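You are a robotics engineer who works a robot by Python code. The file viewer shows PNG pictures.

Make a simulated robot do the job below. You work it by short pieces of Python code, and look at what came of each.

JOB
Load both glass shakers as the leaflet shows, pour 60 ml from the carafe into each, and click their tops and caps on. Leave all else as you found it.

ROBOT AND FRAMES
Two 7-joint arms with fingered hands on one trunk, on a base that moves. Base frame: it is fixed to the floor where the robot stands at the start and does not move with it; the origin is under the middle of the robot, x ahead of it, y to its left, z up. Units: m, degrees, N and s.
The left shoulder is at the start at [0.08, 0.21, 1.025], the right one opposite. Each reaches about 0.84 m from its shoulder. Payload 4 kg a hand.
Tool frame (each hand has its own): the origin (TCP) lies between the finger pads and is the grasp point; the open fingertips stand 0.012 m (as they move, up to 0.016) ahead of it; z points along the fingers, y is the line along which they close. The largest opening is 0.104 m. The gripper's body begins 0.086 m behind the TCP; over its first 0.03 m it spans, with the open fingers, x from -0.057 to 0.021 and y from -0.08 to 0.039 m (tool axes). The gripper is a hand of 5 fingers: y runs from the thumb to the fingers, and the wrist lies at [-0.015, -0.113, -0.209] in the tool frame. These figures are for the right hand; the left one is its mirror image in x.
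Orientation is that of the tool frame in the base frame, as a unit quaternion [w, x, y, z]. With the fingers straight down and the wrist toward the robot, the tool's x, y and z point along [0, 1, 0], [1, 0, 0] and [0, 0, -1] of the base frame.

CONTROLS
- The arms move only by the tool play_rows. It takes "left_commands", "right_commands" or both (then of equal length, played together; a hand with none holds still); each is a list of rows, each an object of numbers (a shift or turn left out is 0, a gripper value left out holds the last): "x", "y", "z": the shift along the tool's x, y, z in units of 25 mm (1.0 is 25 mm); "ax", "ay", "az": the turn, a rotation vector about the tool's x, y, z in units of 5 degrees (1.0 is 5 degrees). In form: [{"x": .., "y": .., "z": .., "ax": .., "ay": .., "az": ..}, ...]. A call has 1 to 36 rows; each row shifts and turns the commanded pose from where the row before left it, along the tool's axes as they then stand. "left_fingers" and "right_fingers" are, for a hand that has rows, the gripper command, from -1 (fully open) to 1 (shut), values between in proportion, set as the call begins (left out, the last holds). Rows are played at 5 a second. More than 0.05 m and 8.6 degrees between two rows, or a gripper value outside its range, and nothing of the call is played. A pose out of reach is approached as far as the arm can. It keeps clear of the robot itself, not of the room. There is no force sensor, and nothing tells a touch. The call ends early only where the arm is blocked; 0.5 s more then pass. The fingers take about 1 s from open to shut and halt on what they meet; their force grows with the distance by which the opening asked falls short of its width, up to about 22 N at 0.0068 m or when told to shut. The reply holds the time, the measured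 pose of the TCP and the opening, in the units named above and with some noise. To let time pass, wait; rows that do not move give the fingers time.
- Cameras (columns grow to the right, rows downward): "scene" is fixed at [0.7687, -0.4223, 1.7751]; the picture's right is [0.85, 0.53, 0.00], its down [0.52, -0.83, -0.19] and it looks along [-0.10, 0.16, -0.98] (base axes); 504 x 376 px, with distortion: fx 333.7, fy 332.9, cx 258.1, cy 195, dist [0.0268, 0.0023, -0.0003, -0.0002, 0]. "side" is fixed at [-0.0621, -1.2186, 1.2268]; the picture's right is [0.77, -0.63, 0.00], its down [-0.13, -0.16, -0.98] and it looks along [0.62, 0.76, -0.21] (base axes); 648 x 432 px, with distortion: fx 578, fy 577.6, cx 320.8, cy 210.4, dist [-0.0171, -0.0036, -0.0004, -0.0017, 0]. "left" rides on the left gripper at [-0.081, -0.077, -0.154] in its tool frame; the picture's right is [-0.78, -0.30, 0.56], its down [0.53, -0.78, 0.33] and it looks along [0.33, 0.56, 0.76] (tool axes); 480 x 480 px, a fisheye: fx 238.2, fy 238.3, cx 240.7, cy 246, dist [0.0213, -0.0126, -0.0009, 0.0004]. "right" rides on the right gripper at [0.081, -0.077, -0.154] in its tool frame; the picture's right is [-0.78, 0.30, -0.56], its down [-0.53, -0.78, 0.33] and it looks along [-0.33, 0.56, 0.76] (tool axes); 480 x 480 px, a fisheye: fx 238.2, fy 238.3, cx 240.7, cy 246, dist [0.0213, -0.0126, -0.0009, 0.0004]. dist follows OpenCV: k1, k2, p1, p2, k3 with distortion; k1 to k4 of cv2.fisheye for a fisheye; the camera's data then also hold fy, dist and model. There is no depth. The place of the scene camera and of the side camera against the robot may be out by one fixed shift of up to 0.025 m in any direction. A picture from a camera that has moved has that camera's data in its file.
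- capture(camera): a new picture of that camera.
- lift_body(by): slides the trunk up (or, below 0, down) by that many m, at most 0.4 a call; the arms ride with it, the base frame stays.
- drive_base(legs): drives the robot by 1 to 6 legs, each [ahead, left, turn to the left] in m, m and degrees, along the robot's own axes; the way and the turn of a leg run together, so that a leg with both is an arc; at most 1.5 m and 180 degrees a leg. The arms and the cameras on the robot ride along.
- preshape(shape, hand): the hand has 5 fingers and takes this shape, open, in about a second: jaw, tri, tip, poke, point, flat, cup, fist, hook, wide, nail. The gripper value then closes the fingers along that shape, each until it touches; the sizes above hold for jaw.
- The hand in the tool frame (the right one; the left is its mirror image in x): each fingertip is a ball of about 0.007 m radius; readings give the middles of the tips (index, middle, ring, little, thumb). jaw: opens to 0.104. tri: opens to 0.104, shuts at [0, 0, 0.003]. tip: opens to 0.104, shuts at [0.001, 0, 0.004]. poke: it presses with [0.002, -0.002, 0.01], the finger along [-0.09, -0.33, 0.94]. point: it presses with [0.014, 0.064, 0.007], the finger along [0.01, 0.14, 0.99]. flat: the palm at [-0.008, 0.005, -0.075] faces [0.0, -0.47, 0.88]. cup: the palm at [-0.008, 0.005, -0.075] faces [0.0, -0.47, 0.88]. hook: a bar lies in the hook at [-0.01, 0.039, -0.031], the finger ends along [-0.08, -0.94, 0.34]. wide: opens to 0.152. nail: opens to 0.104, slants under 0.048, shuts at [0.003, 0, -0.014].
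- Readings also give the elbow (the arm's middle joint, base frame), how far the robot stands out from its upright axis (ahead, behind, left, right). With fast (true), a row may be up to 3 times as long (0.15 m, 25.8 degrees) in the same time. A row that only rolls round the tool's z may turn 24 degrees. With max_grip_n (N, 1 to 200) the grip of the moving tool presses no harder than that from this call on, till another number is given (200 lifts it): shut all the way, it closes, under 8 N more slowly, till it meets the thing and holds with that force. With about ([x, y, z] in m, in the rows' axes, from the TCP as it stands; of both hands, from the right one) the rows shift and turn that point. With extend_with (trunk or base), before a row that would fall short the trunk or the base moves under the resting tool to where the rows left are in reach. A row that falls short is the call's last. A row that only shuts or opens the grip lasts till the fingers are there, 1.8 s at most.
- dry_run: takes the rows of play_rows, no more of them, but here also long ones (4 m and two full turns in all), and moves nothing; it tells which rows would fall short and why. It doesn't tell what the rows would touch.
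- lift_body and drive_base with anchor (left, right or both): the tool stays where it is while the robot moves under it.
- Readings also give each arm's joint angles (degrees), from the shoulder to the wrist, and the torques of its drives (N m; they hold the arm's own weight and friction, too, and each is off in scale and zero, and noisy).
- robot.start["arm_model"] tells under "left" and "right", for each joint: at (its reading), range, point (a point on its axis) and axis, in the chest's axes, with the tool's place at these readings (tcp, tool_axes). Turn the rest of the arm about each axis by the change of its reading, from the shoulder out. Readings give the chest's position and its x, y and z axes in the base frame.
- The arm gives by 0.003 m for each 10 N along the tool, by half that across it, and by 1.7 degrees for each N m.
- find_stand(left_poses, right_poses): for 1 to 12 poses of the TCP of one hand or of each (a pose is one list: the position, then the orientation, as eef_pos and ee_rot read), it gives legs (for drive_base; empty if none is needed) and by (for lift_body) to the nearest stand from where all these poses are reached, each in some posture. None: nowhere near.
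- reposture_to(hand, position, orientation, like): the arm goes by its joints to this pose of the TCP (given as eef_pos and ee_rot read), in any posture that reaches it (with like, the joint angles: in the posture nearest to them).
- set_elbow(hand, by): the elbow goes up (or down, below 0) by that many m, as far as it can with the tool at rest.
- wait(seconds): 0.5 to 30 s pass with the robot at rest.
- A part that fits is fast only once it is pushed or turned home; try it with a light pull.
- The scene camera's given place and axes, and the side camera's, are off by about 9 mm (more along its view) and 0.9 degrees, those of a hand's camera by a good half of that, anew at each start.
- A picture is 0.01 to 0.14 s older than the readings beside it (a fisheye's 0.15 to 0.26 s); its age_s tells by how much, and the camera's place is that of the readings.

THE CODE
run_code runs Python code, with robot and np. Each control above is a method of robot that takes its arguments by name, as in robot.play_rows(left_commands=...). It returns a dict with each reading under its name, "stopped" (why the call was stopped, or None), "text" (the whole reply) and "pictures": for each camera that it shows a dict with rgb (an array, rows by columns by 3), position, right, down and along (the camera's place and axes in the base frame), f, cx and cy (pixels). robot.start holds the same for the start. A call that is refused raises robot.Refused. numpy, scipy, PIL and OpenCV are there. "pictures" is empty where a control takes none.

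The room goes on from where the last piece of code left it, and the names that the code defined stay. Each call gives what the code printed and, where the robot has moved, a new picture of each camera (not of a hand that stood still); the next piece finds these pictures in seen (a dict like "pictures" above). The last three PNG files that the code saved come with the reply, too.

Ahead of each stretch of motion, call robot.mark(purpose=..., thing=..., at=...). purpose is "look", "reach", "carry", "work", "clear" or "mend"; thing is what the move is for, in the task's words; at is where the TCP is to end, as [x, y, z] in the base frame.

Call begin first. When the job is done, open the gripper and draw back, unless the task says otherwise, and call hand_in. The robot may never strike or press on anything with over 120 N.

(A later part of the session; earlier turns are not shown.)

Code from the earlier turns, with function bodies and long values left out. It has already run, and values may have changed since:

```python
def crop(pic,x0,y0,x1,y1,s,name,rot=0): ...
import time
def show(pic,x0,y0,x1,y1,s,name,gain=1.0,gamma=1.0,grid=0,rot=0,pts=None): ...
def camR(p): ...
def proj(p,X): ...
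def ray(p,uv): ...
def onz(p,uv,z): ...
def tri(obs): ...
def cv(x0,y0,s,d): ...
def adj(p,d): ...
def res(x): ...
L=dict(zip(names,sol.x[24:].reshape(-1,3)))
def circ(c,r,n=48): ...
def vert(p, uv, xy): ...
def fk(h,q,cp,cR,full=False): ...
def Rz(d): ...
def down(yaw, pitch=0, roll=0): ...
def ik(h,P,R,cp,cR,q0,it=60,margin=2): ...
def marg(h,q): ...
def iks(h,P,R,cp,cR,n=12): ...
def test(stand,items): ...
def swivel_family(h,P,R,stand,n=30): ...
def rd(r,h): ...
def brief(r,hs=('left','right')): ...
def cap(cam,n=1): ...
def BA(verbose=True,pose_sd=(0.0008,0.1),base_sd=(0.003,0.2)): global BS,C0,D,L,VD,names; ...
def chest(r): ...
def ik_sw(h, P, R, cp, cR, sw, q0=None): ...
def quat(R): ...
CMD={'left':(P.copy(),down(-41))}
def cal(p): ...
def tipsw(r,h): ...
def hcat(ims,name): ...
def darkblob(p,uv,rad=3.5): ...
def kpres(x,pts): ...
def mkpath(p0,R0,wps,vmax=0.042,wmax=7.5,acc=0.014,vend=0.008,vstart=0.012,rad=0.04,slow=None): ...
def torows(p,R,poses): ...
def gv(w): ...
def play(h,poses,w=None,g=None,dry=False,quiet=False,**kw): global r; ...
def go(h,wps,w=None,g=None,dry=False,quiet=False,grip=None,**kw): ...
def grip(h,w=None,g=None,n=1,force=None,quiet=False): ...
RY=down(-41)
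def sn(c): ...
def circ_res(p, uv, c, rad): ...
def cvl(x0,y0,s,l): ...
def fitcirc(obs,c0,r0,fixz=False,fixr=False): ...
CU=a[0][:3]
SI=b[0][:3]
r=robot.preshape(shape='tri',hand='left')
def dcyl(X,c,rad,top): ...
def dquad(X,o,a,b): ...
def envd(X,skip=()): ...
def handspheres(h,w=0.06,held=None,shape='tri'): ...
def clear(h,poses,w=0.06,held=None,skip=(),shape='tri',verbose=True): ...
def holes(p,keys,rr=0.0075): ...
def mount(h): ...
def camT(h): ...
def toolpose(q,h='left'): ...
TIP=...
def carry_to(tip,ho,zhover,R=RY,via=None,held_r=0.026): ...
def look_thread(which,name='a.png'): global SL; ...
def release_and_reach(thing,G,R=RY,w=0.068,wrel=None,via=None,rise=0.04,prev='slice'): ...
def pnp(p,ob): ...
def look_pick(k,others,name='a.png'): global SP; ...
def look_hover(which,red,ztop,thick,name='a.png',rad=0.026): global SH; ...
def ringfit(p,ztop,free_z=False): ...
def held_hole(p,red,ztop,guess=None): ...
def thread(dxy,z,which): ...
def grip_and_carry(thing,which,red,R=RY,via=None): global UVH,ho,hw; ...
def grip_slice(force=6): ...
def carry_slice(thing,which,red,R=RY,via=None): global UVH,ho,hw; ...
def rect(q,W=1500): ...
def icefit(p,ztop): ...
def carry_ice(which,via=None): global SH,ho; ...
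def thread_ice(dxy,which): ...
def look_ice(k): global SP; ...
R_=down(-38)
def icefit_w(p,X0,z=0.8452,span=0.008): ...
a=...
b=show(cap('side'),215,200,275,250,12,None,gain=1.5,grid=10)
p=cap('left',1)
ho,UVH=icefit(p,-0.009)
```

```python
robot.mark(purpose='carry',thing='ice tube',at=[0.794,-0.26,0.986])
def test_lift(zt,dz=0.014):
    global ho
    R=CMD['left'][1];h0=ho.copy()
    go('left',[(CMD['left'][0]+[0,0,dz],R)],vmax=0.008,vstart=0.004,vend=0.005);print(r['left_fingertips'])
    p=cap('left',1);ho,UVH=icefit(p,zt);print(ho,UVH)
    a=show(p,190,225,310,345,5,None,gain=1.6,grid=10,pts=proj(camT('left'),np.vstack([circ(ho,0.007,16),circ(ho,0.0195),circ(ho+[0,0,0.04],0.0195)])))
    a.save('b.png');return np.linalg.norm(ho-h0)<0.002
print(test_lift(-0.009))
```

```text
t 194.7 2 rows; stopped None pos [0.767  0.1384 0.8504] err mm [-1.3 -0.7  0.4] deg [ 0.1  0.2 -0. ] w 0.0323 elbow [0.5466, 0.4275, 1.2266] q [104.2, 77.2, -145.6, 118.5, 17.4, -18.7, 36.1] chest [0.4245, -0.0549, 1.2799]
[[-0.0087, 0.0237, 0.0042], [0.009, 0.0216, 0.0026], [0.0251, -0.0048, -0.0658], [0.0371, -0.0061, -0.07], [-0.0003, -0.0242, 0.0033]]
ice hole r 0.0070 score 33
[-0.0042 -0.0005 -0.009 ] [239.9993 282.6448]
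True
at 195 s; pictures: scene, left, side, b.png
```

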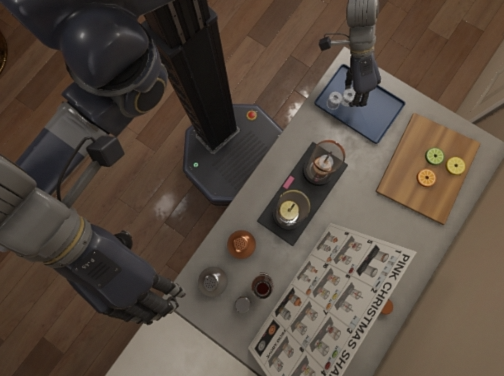

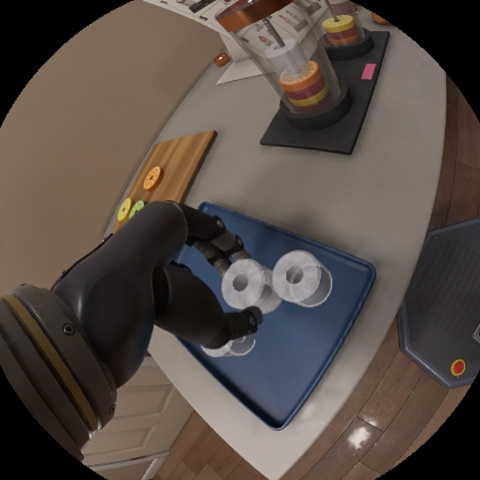

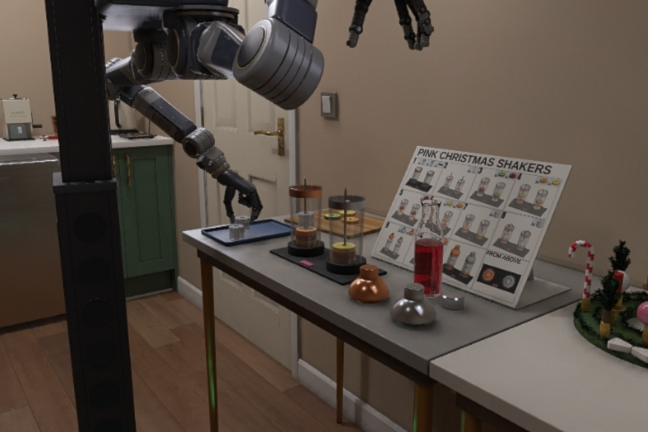

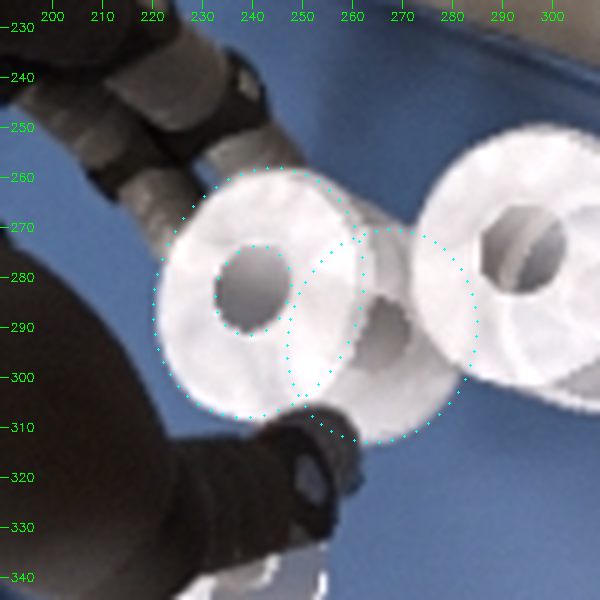

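```python
def carry_ice(which,via=None,zt=-0.009,rise=0.06):
    global ho,SH
    tip=TIP[which];R=RY;zh=1.047+zt
    T=np.r_[tip[:2]+[0,0.0005]-(R@ho)[:2],zh];p0,R0=CMD['left'];d=T[:2]-p0[:2];u=d/np.linalg.norm(d)
    wps=[(p0+[0,0,rise],R0)]+(via or [])+[(np.r_[T[:2]-u*0.07,zh+0.012],R),(T,R)]
    poses=mkpath(p0,R0,wps,vend=0.005,vstart=0.006,rad=0.04,vmax=0.034,acc=0.009)
    c=clear('left',poses,0.039,held=[[np.cos(a)*0.012,np.sin(a)*0.012,0.033+zt,0.008] for a in np.arange(8)*np.pi/4],skip=['table'])
    if c>0.004 and play('left',poses,dry=True): play('left',poses)
    else: raise RuntimeError('path')
    SH={c:cap(c,1) for c in ['left','side']};C=CU if which=='cu' else SI
    h_,uv=icefit(SH['left'],zt);q=cal(SH['left']);tp,tR=toolpose(q);hw=tp+tR@h_
    print('tool',ho,h_,'hole-tip mm',np.round((hw-tip)*1000,1))
    pts=np.vstack([circ(np.r_[tip[:2],hw[2]],0.007,16),circ(np.r_[tip[:2],hw[2]-0.04],0.0195,24)])
    a=show(q,200,235,340,365,5,None,gain=1.6,grid=10,pts=proj(q,np.vstack([pts,circ(C,0.0415)]+[[tip[0],tip[1],z] for z in np.arange(0.87,0.99,0.02)])))
    q=cal(SH['side']);u=proj(q,tip)[0];b=show(q,u[0]-25,u[1]-32,u[0]+25,u[1]+15,14,None,gain=1.7,grid=5,pts=proj(q,np.vstack([tip,circ(np.r_[tip[:2],hw[2]],0.0195,12),circ(np.r_[tip[:2],hw[2]-0.04],0.0195,12)])))
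    hcat([a,b],'a.png')
carry_ice('si',via=[(np.array([0.825,-0.015,1.052]),RY)])
```

```text
clearance [('sirod', (0.011, 18, 26)), ('curod', (0.023, 12, 31)), ('si', (0.036, 18, 26)), ('cu', (0.048, 13, 30))]
19 rows: every row is in reach
t 199.5 19 rows; stopped None pos [ 0.7971 -0.2566  1.0378] err mm [ 0.1  0.1 -0.2] deg [ 0.2 -0.1  0.2] w 0.0322 elbow [0.851, 0.1014, 1.2885] q [4.6, 91.4, -97.9, 103.2, 52.7, -73.0, 80.5] chest [0.4268, -0.0564, 1.2794]
ice hole r 0.0069 score 31
tool [-0.0042 -0.0005 -0.009 ] [-0.0038 -0.0004 -0.009 ] hole-tip mm [ 1.5  0.1 52.5]
at 200 s; pictures: scene, left, side, a.png
```

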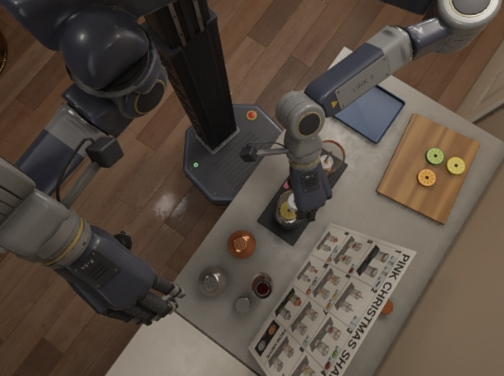

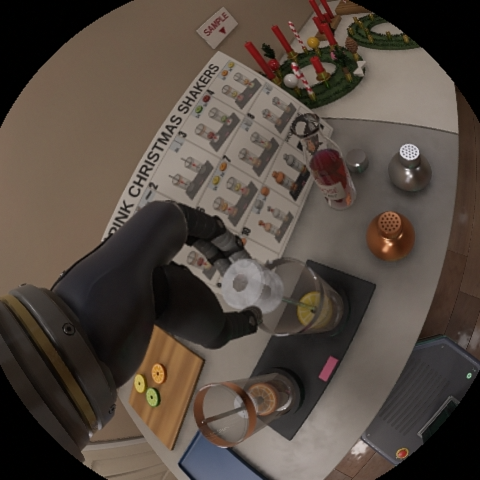

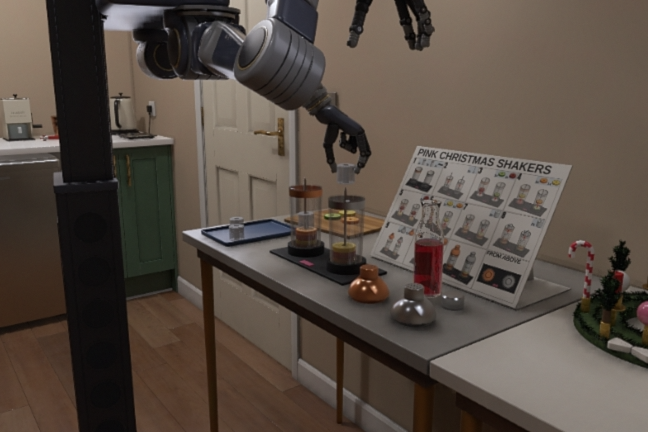

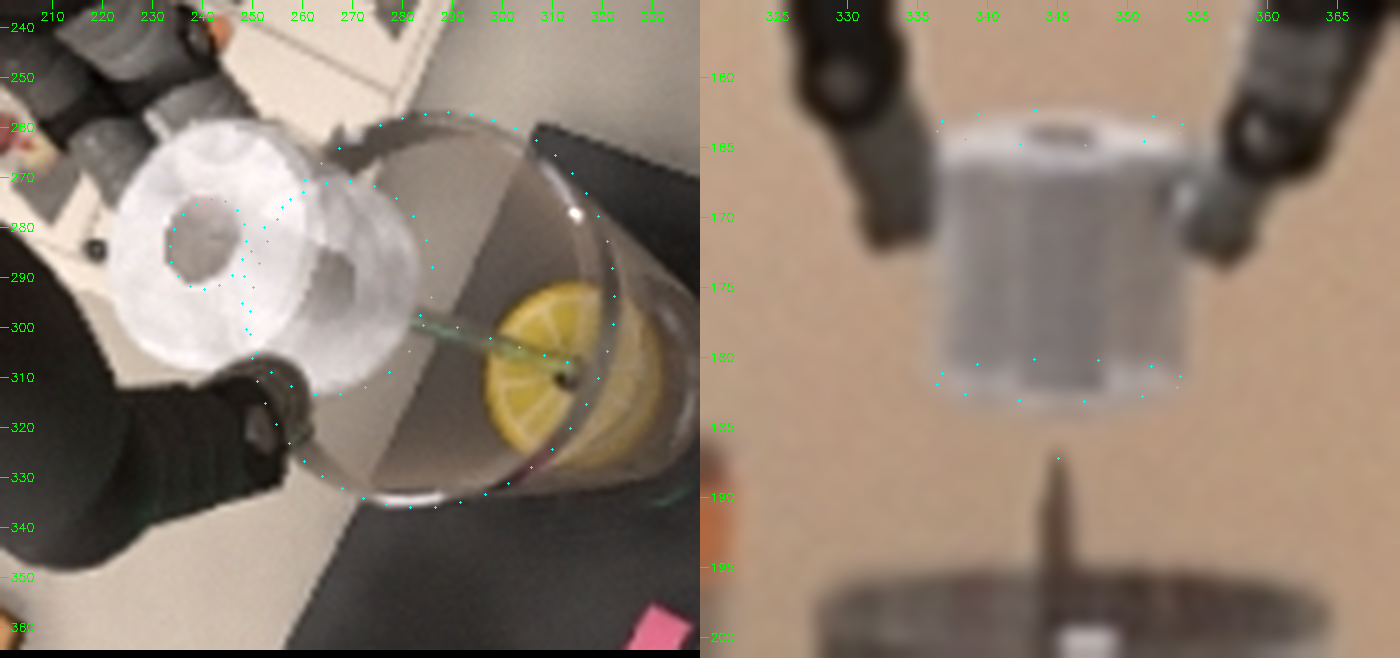

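```python
pl=dict(p);thread_ice((-0.0006,0.0),'si')
print(icefit_w(pl,L['I1']))
```

```text
t 200.9 5 rows; stopped None pos [ 0.7948 -0.2566  0.9848] err mm [-1.6  0.1  0.8] deg [ 0.2 -0.1  0. ] w 0.0327 elbow [0.8488, 0.0888, 1.2624] q [3.5, 85.0, -104.6, 101.0, 44.0, -69.1, 84.3] chest [0.4267, -0.0558, 1.2828]
(array([0.7324, 0.114 , 0.8452]), np.float64(29.968179796296155))
at 201 s; pictures: scene, left, side, a.png
```

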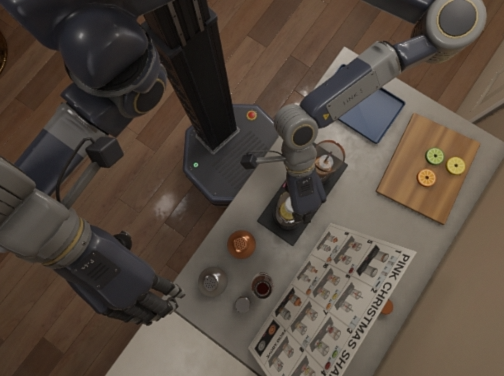

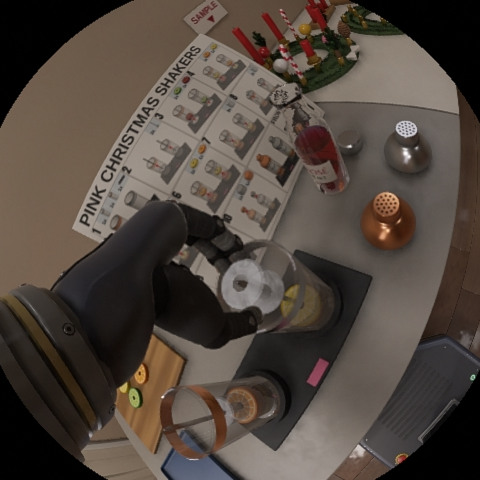

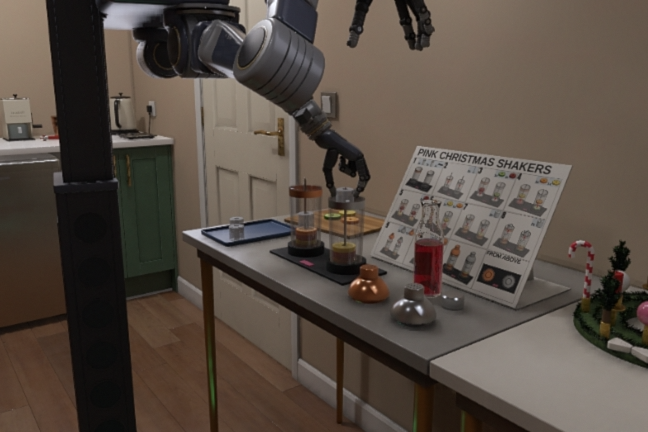

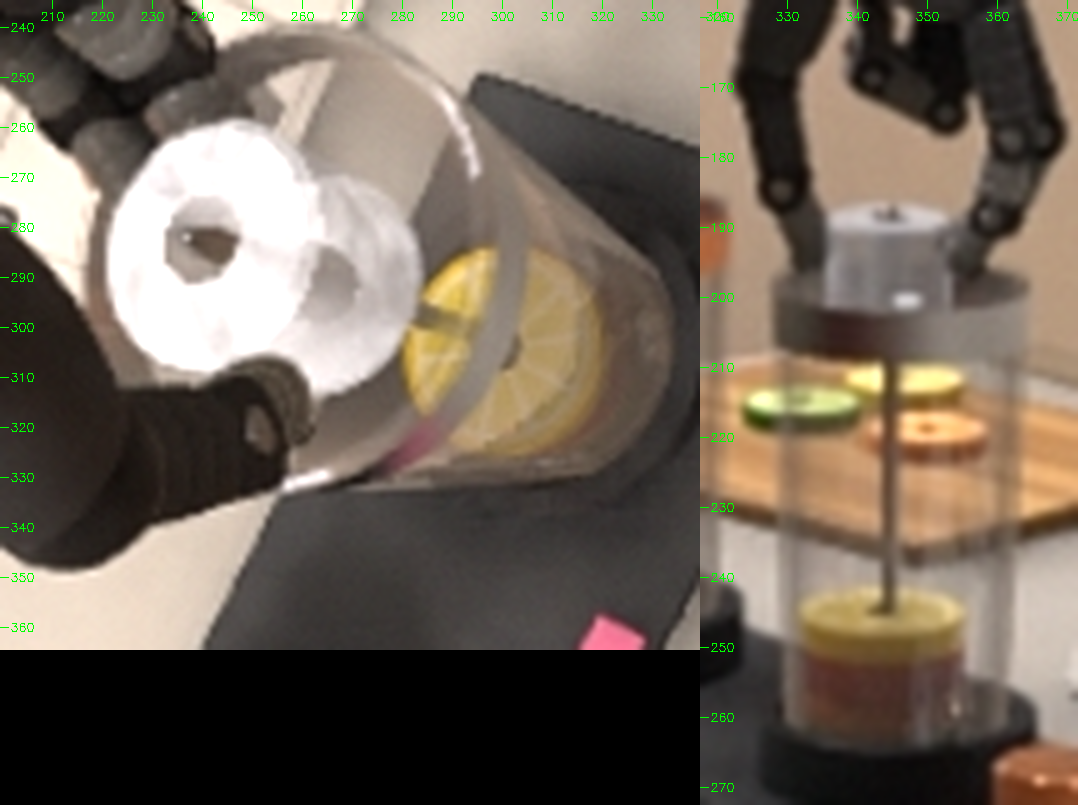

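```python
L['I1']=np.array([0.7326,0.1138,0.8452])
cp,cR=chest(r)
for k in ('I1','I2'):
  for yaw in (-41,-70,-100,-130):
    s=k+' %d: '%yaw
    for sw in (50,70,90,110):
        G=np.r_[L[k][:2],0.837]
        q0=np.array([100,70,-140,115,40,-20,0.])
        o=ik_sw('left',G,down(yaw),cp,cR,sw,q0);s+=' | %d %s m%.0f'%(sw,np.round(o[0]).astype(int).tolist(),marg('left',o[0]).min())
    print(s)
```

```text
I1 -41:  | 50 [160, 45, -150, 120, 47, -50, -45] m-53 | 70 [141, 54, -148, 120, 44, -37, -27] m-34 | 90 [124, 64, -149, 120, 31, -27, -1] m-17 | 110 [108, 72, -153, 120, 3, -21, 41] m-6
I1 -70:  | 50 [145, 40, -134, 113, 63, -68, -71] m-38 | 70 [129, 52, -134, 113, 70, -53, -63] m-22 | 90 [115, 64, -138, 113, 76, -37, -56] m-8 | 110 [101, 75, -144, 113, 81, -21, -50] m3
I1 -100:  | 50 [123, 38, -119, 106, -110, 84, 91] m-16 | 70 [111, 52, -123, 106, -99, 69, 95] m-4 | 90 [100, 64, -129, 106, -88, 53, 96] m7 | 110 [89, 76, -137, 106, -73, 37, 92] m10
I1 -130:  | 50 [102, 37, -108, 99, -109, 98, 74] m5 | 70 [94, 51, -116, 99, -96, 83, 77] m13 | 90 [85, 65, -124, 99, -83, 67, 77] m22 | 110 [75, 77, -134, 99, -68, 53, 73] m13
I2 -41:  | 50 [150, 39, -127, 110, 60, -61, -55] m-43 | 70 [136, 52, -128, 110, 66, -46, -46] m-29 | 90 [124, 64, -133, 110, 70, -31, -37] m-17 | 110 [111, 75, -140, 110, 69, -16, -22] m-4
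I2 -70:  | 50 [132, 37, -111, 101, -109, 78, 101] m-25 | 70 [123, 51, -117, 101, -97, 63, 104] m-16 | 90 [113, 65, -125, 101, -85, 47, 105] m-6 | 110 [103, 77, -134, 101, -68, 32, 99] m4
I2 -100:  | 50 [112, 38, -98, 92, -106, 93, 81] m-5 | 70 [107, 52, -109, 92, -92, 79, 83] m0 | 90 [100, 65, -119, 92, -78, 64, 82] m7 | 110 [92, 77, -130, 92, -61, 51, 76] m15
I2 -130:  | 50 [95, 39, -91, 86, -109, 106, 61] m9 | 70 [93, 52, -104, 86, -94, 92, 64] m14 | 90 [87, 65, -116, 86, -79, 79, 63] m20 | 110 [80, 77, -128, 86, -63, 66, 59] m19
at 201 s; pictures: none, as the robot has not moved
```

```python
R_=down(-100)
release_and_reach('ice tube',np.r_[L['I1'][:2],0.836]-R_@[-0.003,0,0],R=R_,w=0.054,wrel=0.05,prev='ice tube',rise=0.048,via=[(np.array([0.765,-0.01,1.03]),down(-72))])
o=look_ice('I1')
```

```text
clearance [('si', (0.011, 0, 0)), ('sirod', (0.023, 0, 0)), ('curod', (0.024, 6, 4)), ('cu', (0.045, 8, 4))]
17 rows: every row is in reach
t 207.0 17 rows; stopped None pos [0.7355 0.1129 0.8367] err mm [-0.1 -0.4  0.7] deg [ 0.2  0.1 -0.2] w 0.0526 elbow [0.6134, 0.4191, 1.2115] q [90.5, 73.9, -135.3, 105.3, 104.0, -40.5, -86.5] chest [0.426, -0.054, 1.282]
ice hole r 0.0069 score 30
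ice in tool [-0.0017  0.0015 -0.009 ]
at 207 s; pictures: scene, left, side, a.png
```

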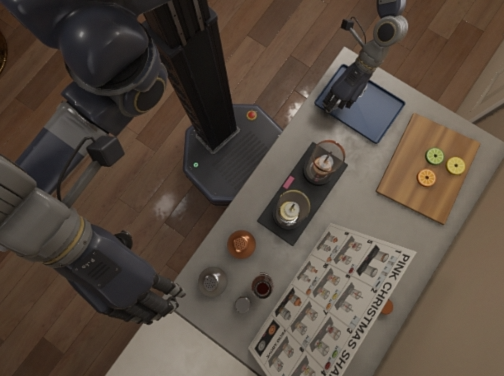

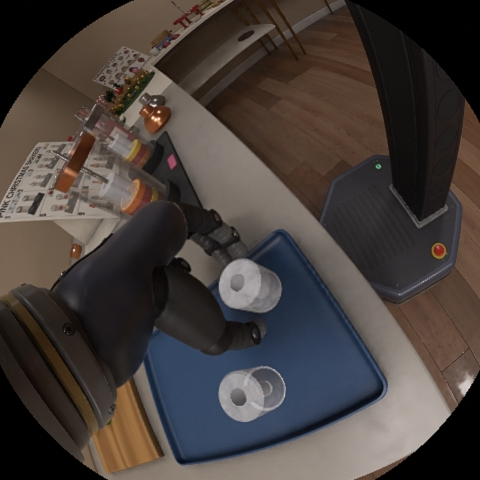

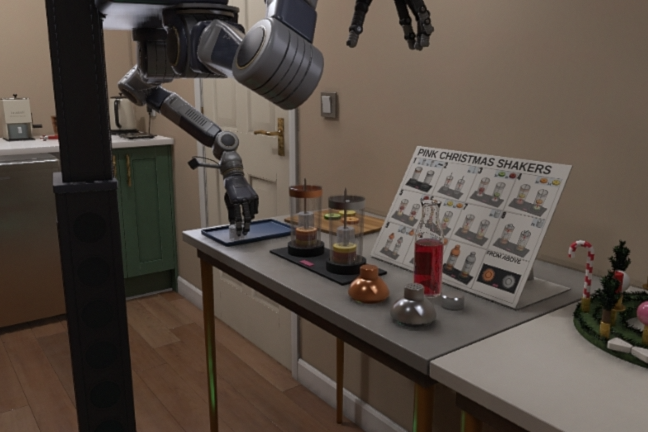

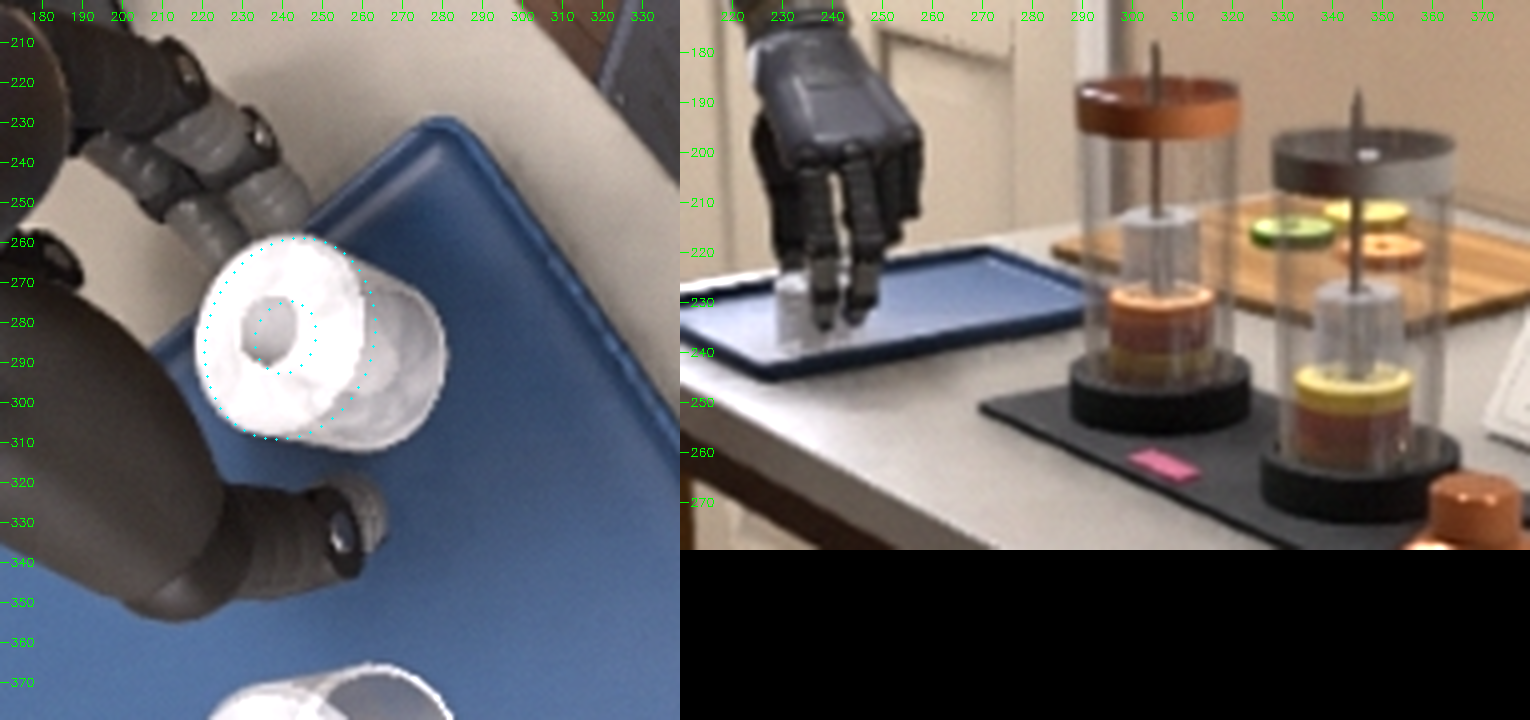

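```python
def grip_ice(o):
    global ho
    R=CMD['left'][1];d=np.r_[o[:2]-[-0.0038,-0.0005],0]
    if np.linalg.norm(d)>0.0012: play('left',[(CMD['left'][0]+R@d,R)],quiet=True)
    grip('left',w=0.0295,force=7,n=2);print(r['left_fingertips'])
    p=cap('left',1);ho,_=icefit(p,-0.009);print(ho)
    show(p,190,225,310,345,4,'b.png',gain=1.6,grid=10,pts=proj(camT('left'),np.vstack([circ(ho,0.007,16),circ(ho,0.0195),circ(ho+[0,0,0.04],0.0195)])))
    return r['left_grip_width']>0.0312 and -0.0052<ho[0]<0.002
if grip_ice(o):
    robot.mark(purpose='carry',thing='ice tube',at=[0.806,-0.098,0.985])
    if test_lift(-0.009): carry_ice('cu')
```

```text
t 209.2 2 rows; stopped None pos [0.7375 0.1106 0.8374] err mm [ 0.2 -0.3  1.4] deg [ 0.2  0.1 -0.2] w 0.0329 elbow [0.6153, 0.414, 1.2105] q [90.0, 73.8, -135.0, 105.3, 103.9, -40.4, -86.0] chest [0.4259, -0.054, 1.282]
[[-0.0094, 0.0238, 0.0038], [0.0081, 0.0212, 0.003], [0.0253, -0.0071, -0.0602], [0.0361, -0.0075, -0.0671], [-0.0001, -0.0237, 0.0016]]
ice hole r 0.0071 score 28
[-0.0057  0.0001 -0.009 ]
at 209 s; pictures: scene, left, side, b.png
```

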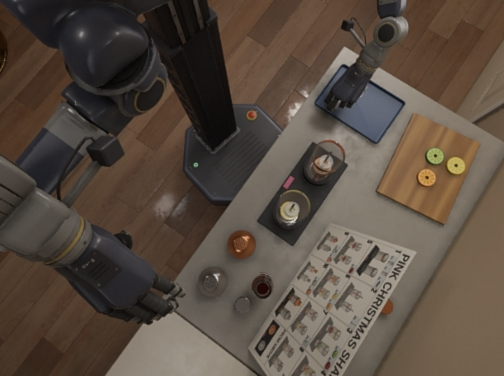

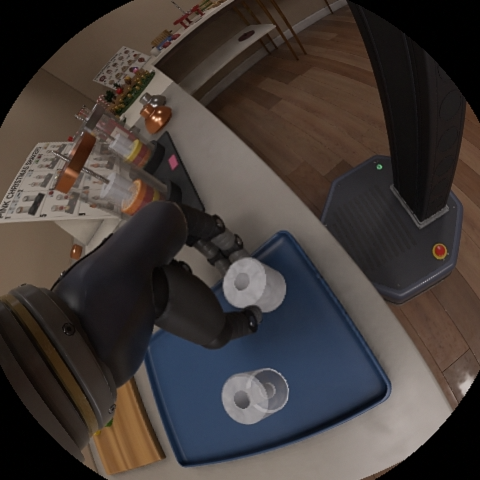

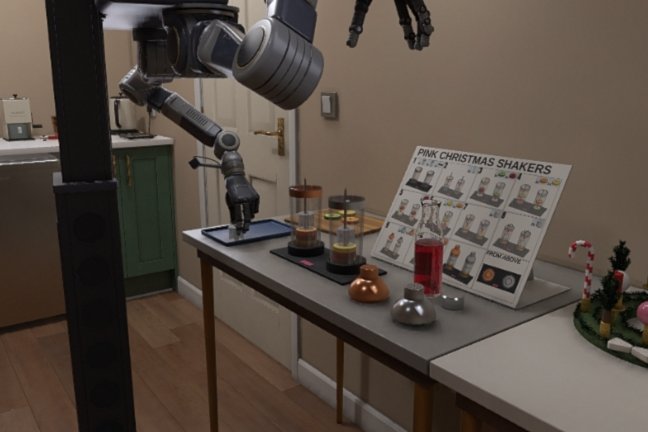

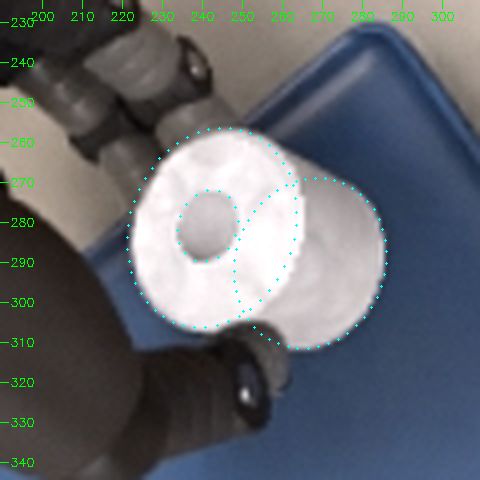

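```python
robot.mark(purpose='carry',thing='ice tube',at=[0.806,-0.098,0.985])
h0=ho.copy();ok=test_lift(-0.009);print(ok,ho-h0)
if ok and abs(ho[0]-h0[0])<0.0007: carry_ice('cu')
```

```text
t 210.1 2 rows; stopped None pos [0.7361 0.1107 0.8509] err mm [-1.2 -0.2  0.9] deg [ 0.2  0.1 -0.3] w 0.0327 elbow [0.6124, 0.421, 1.2212] q [90.4, 75.6, -133.7, 107.5, 104.2, -41.3, -84.6] chest [0.426, -0.054, 1.282]
[[-0.0094, 0.0238, 0.0038], [0.0081, 0.0212, 0.003], [0.0249, -0.0053, -0.0645], [0.0376, -0.0068, -0.0705], [-0.0001, -0.0237, 0.0016]]
ice hole r 0.0069 score 27
[-0.0065 -0.0002 -0.009 ] [242.2113 280.8663]
True [-0.0008 -0.0003  0.    ]
at 210 s; pictures: scene, left, side, b.png
```

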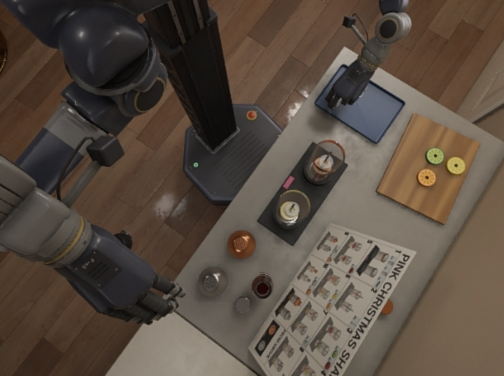

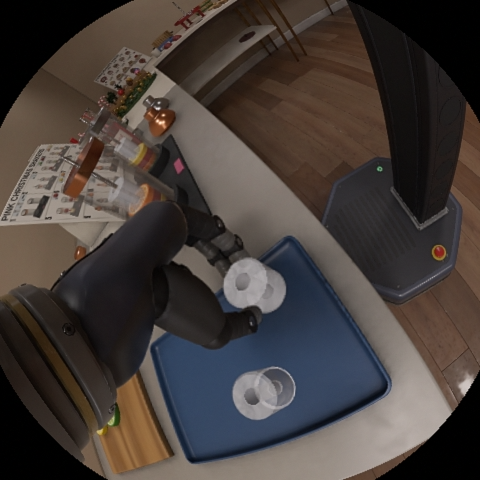

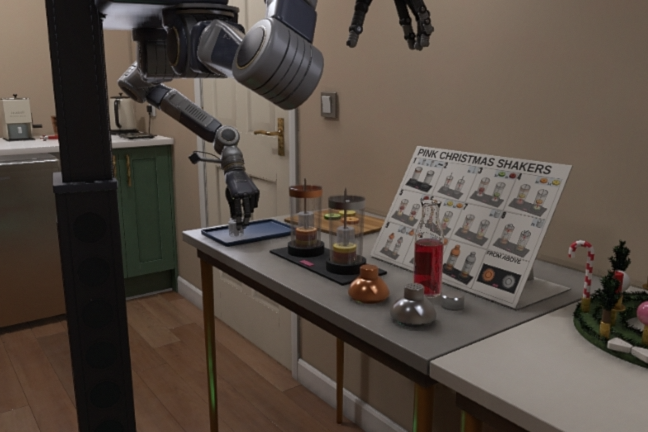

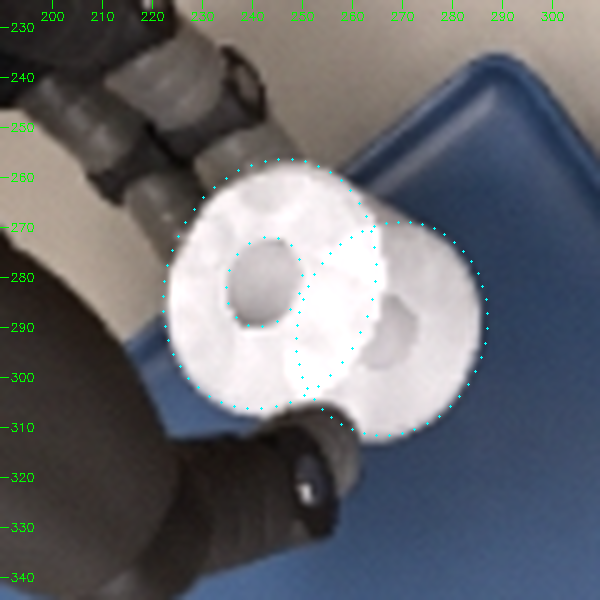

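```python
time.sleep(1.5)
p=cap('left',1);h1,_=icefit(p,-0.009);print(h1-ho)
assert abs(h1[0]-ho[0])<0.0003
carry_ice('cu')
```

```text
ice hole r 0.0069 score 27
[0. 0. 0.]
clearance [('curod', (0.01, 15, 26)), ('cu', (0.036, 15, 26)), ('si', (0.115, 15, 27)), ('sirod', (0.139, 15, 0))]
16 rows: every row is in reach
t 214.0 16 rows; stopped None pos [ 0.8076 -0.0937  1.0392] err mm [-0.2  0.3  1.2] deg [ 0.3 -0.1 -0.3] w 0.0316 elbow [0.8128, 0.2827, 1.2435] q [41.5, 83.0, -94.7, 128.7, 48.4, -73.7, 65.3] chest [0.4271, -0.0561, 1.2779]
ice hole r 0.0070 score 32
tool [-0.0065 -0.0002 -0.009 ] [-0.0065 -0.0009 -0.009 ] hole-tip mm [ 0.2  0.3 50.4]
at 214 s; pictures: scene, left, side, a.png
```

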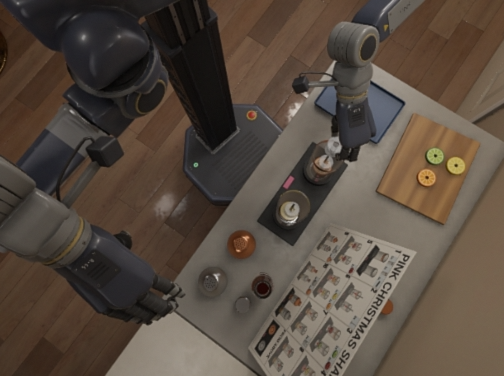

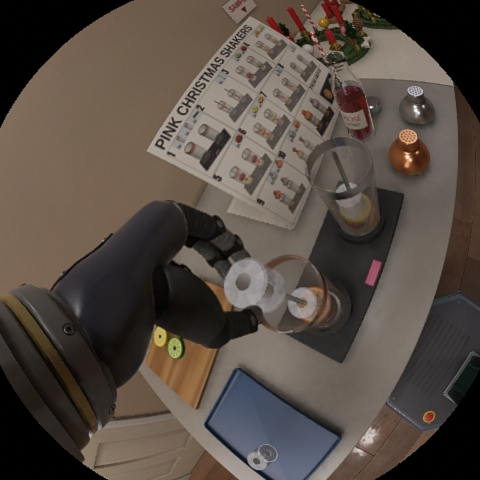

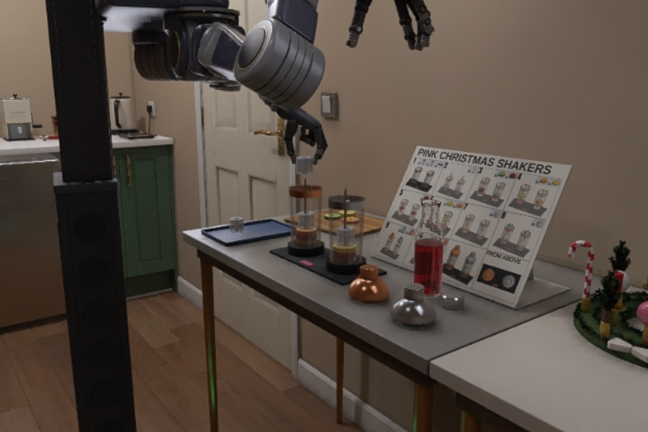

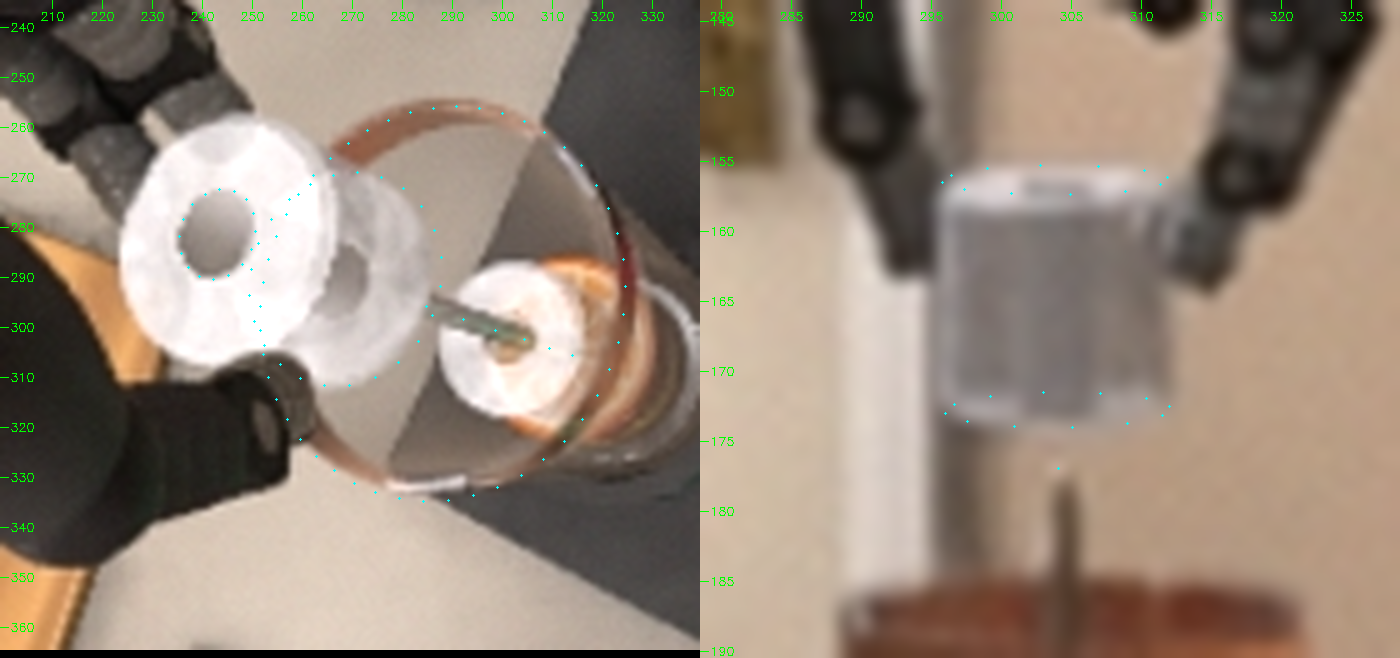

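```python
thread_ice((0.0003,-0.001),'cu')
```

```text
t 215.4 5 rows; stopped None pos [ 0.8073 -0.0942  0.9863] err mm [-0.8  0.8  2.3] deg [ 0.3 -0.1 -0.3] w 0.0318 elbow [0.8003, 0.2825, 1.214] q [42.5, 75.6, -106.9, 125.5, 34.4, -68.2, 67.4] chest [0.4264, -0.0557, 1.2826]
at 215 s; pictures: scene, left, side, a.png
```

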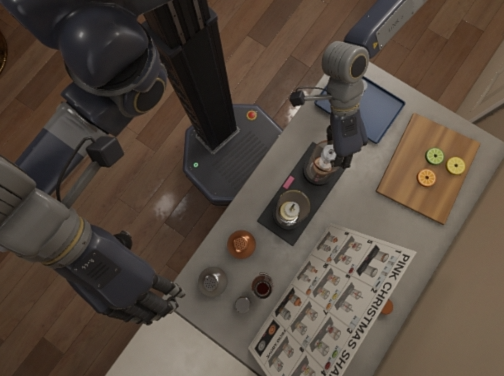

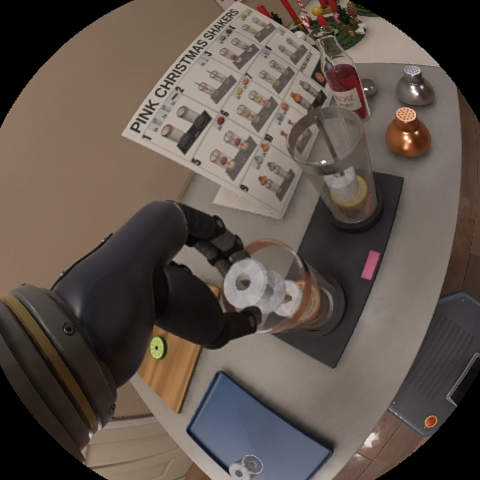

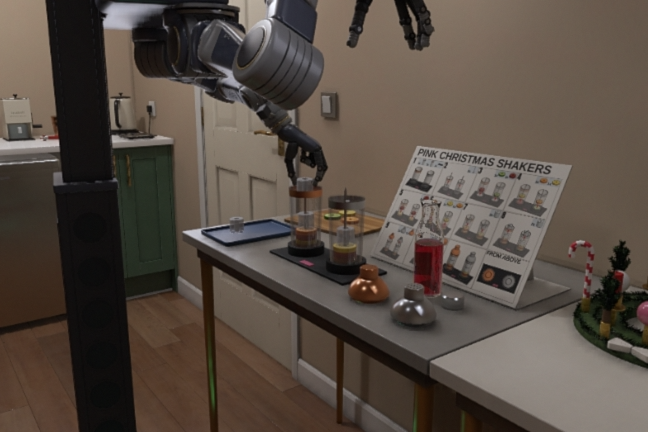

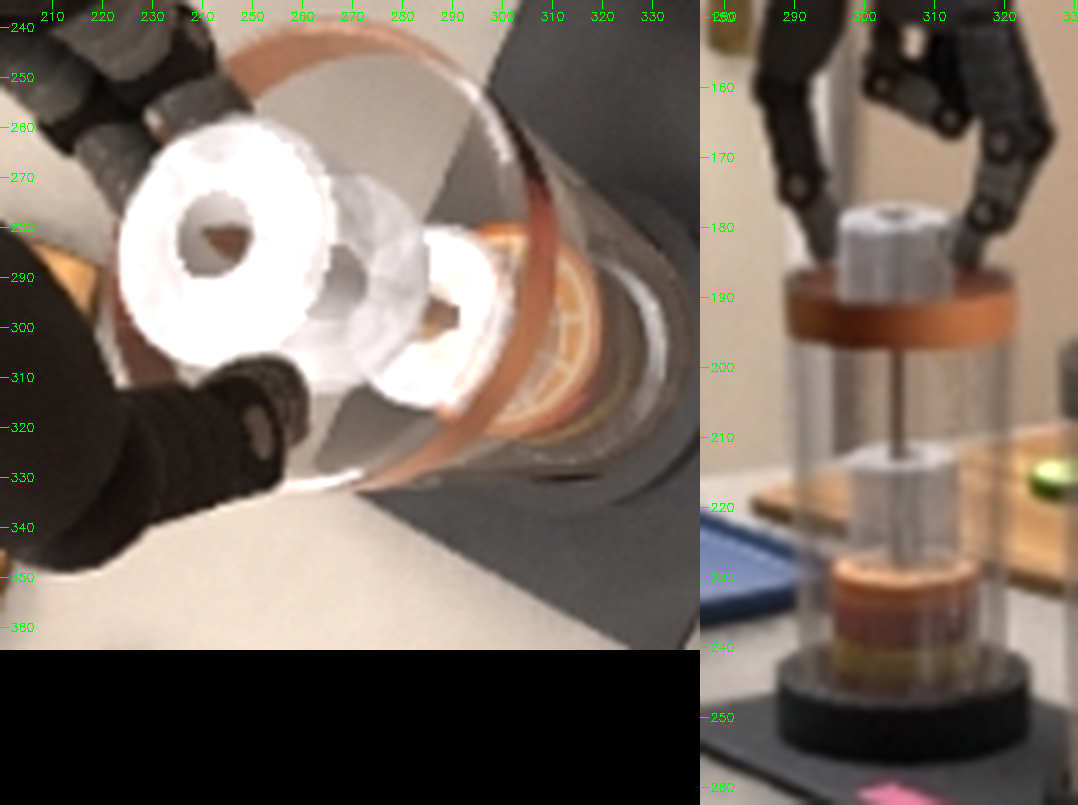

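```python
R_=down(-100)
release_and_reach('ice tube',np.r_[L['I2'][:2],0.836]-R_@[-0.003,-0.001,0],R=R_,w=0.054,wrel=0.05,prev='ice tube',rise=0.04)
o=look_ice('I2')
```

```text
clearance [('cu', (0.011, 0, 0)), ('curod', (0.022, 2, 0)), ('si', (0.094, 0, 0)), ('sirod', (0.125, 0, 1))]
16 rows: every row is in reach
t 221.4 16 rows; stopped None pos [0.7813 0.1852 0.8362] err mm [-0.1 -0.8  0.2] deg [ 0.1  0.2 -0.1] w 0.0548 elbow [0.5929, 0.4205, 1.2069] q [93.7, 74.0, -126.3, 92.4, 114.0, -55.1, -101.3] chest [0.4253, -0.0544, 1.2782]
ice hole r 0.0069 score 29
ice in tool [-0.0033 -0.001  -0.009 ]
at 221 s; pictures: scene, left, side, a.png
```

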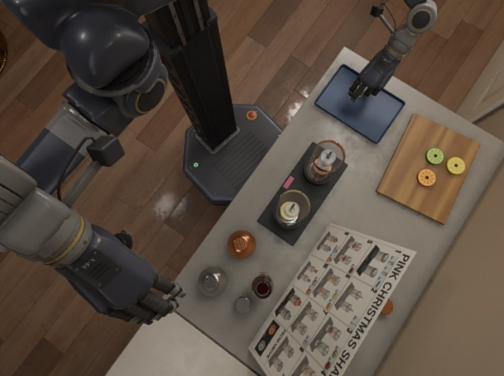

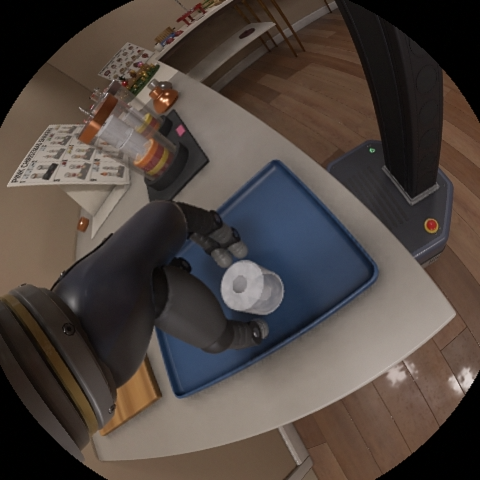

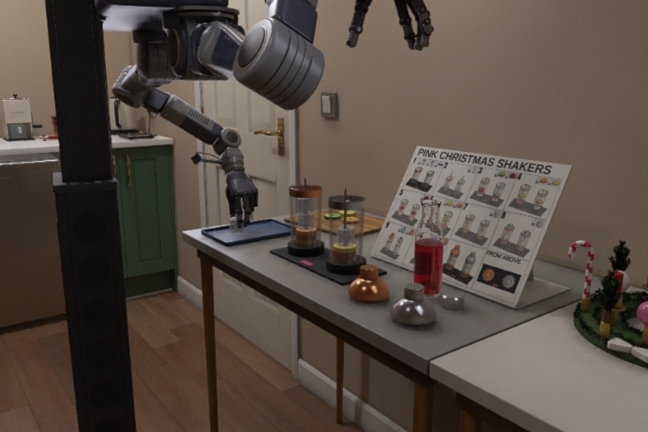

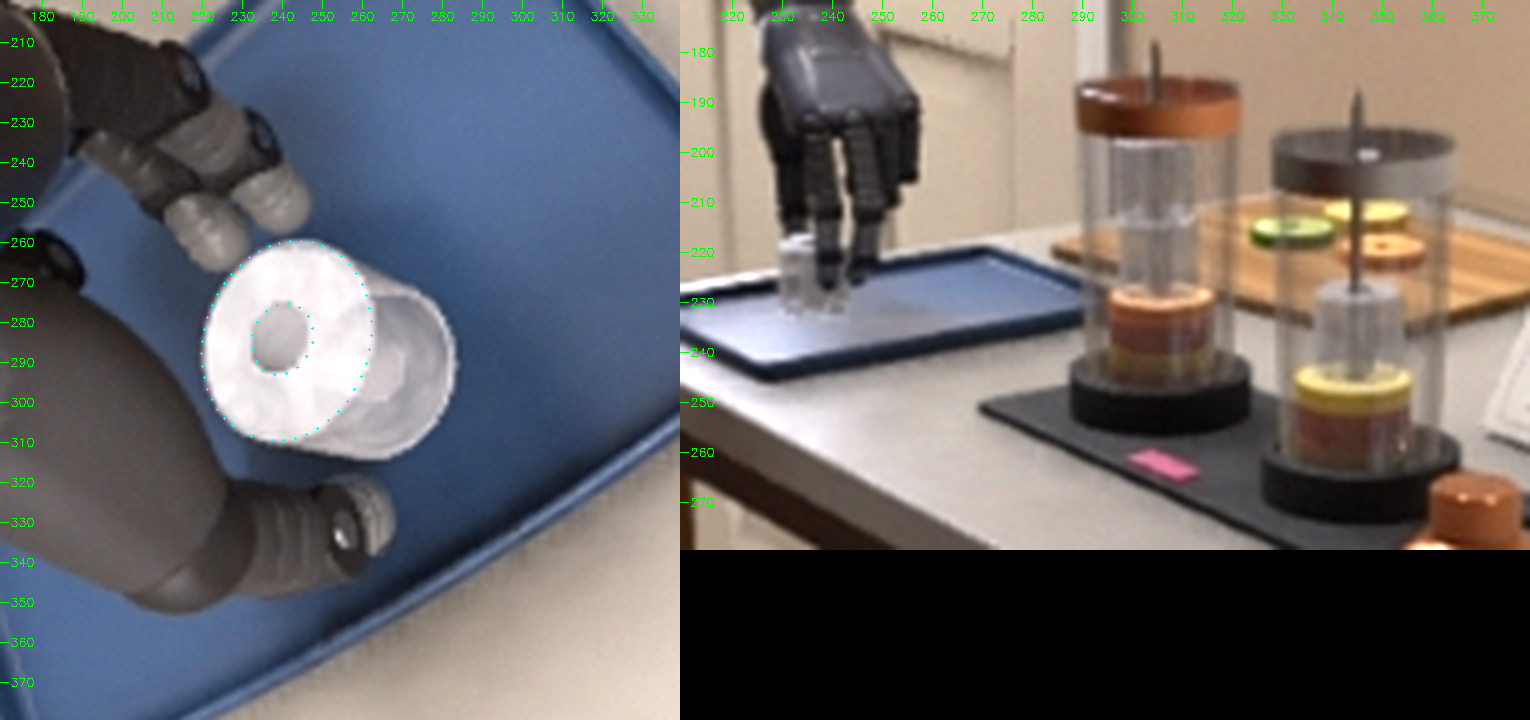

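```python
ok=grip_ice(o)
if r['left_grip_width']>0.0312 and -0.006<ho[0]<0.002:
    robot.mark(purpose='carry',thing='ice tube',at=[0.797,-0.257,0.985])
    if test_lift(-0.009) and ho[0]>-0.0068: carry_ice('si',via=[(np.array([0.825,-0.015,1.052]),down(-62))])
```

```text
t 222.7 2 rows; stopped None pos [0.7812 0.1851 0.837 ] err mm [-0.2 -0.9  1. ] deg [ 0.1  0.2 -0.1] w 0.0327 elbow [0.5937, 0.4206, 1.2079] q [93.7, 74.1, -126.2, 92.4, 114.1, -55.2, -101.4] chest [0.4252, -0.0543, 1.2782]
[[-0.0096, 0.0249, 0.0043], [0.0085, 0.0216, 0.0032], [0.0245, -0.0072, -0.0616], [0.0364, -0.007, -0.0673], [-0.0003, -0.0224, 0.0019]]
ice hole r 0.0069 score 27
[-0.0039  0.     -0.009 ]
t 223.4 2 rows; stopped None pos [0.7807 0.1861 0.8496] err mm [-0.7  0.1 -0.4] deg [ 0.1  0.2 -0.1] w 0.0331 elbow [0.5943, 0.4212, 1.2163] q [93.8, 75.9, -125.7, 94.1, 115.0, -55.3, -100.5] chest [0.4256, -0.0542, 1.2807]
[[-0.0096, 0.0249, 0.0043], [0.0085, 0.0216, 0.0032], [0.025, -0.0044, -0.0649], [0.0365, -0.0051, -0.0698], [-0.0003, -0.0224, 0.0019]]
ice hole r 0.0070 score 28
[-0.0043  0.0003 -0.009 ] [239.7791 281.6766]
clearance [('sirod', (0.011, 19, 26)), ('curod', (0.023, 12, 33)), ('si', (0.036, 19, 26)), ('cu', (0.048, 14, 30))]
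20 rows: every row is in reach
t 228.8 20 rows; stopped None pos [ 0.7956 -0.257   1.0371] err mm [-0.9 -0.9 -0.9] deg [ 0.2  0.1 -0.1] w 0.0325 elbow [0.8521, 0.0934, 1.2975] q [4.3, 92.3, -99.0, 103.1, 53.1, -71.9, 81.3] chest [0.4261, -0.0558, 1.2819]
ice hole r 0.0070 score 28
tool [-0.0043  0.0003 -0.009 ] [-0.0063 -0.0009 -0.009 ] hole-tip mm [-3.1 -0.8 52.5]
at 229 s; pictures: scene, left, side, b.png, a.png
```

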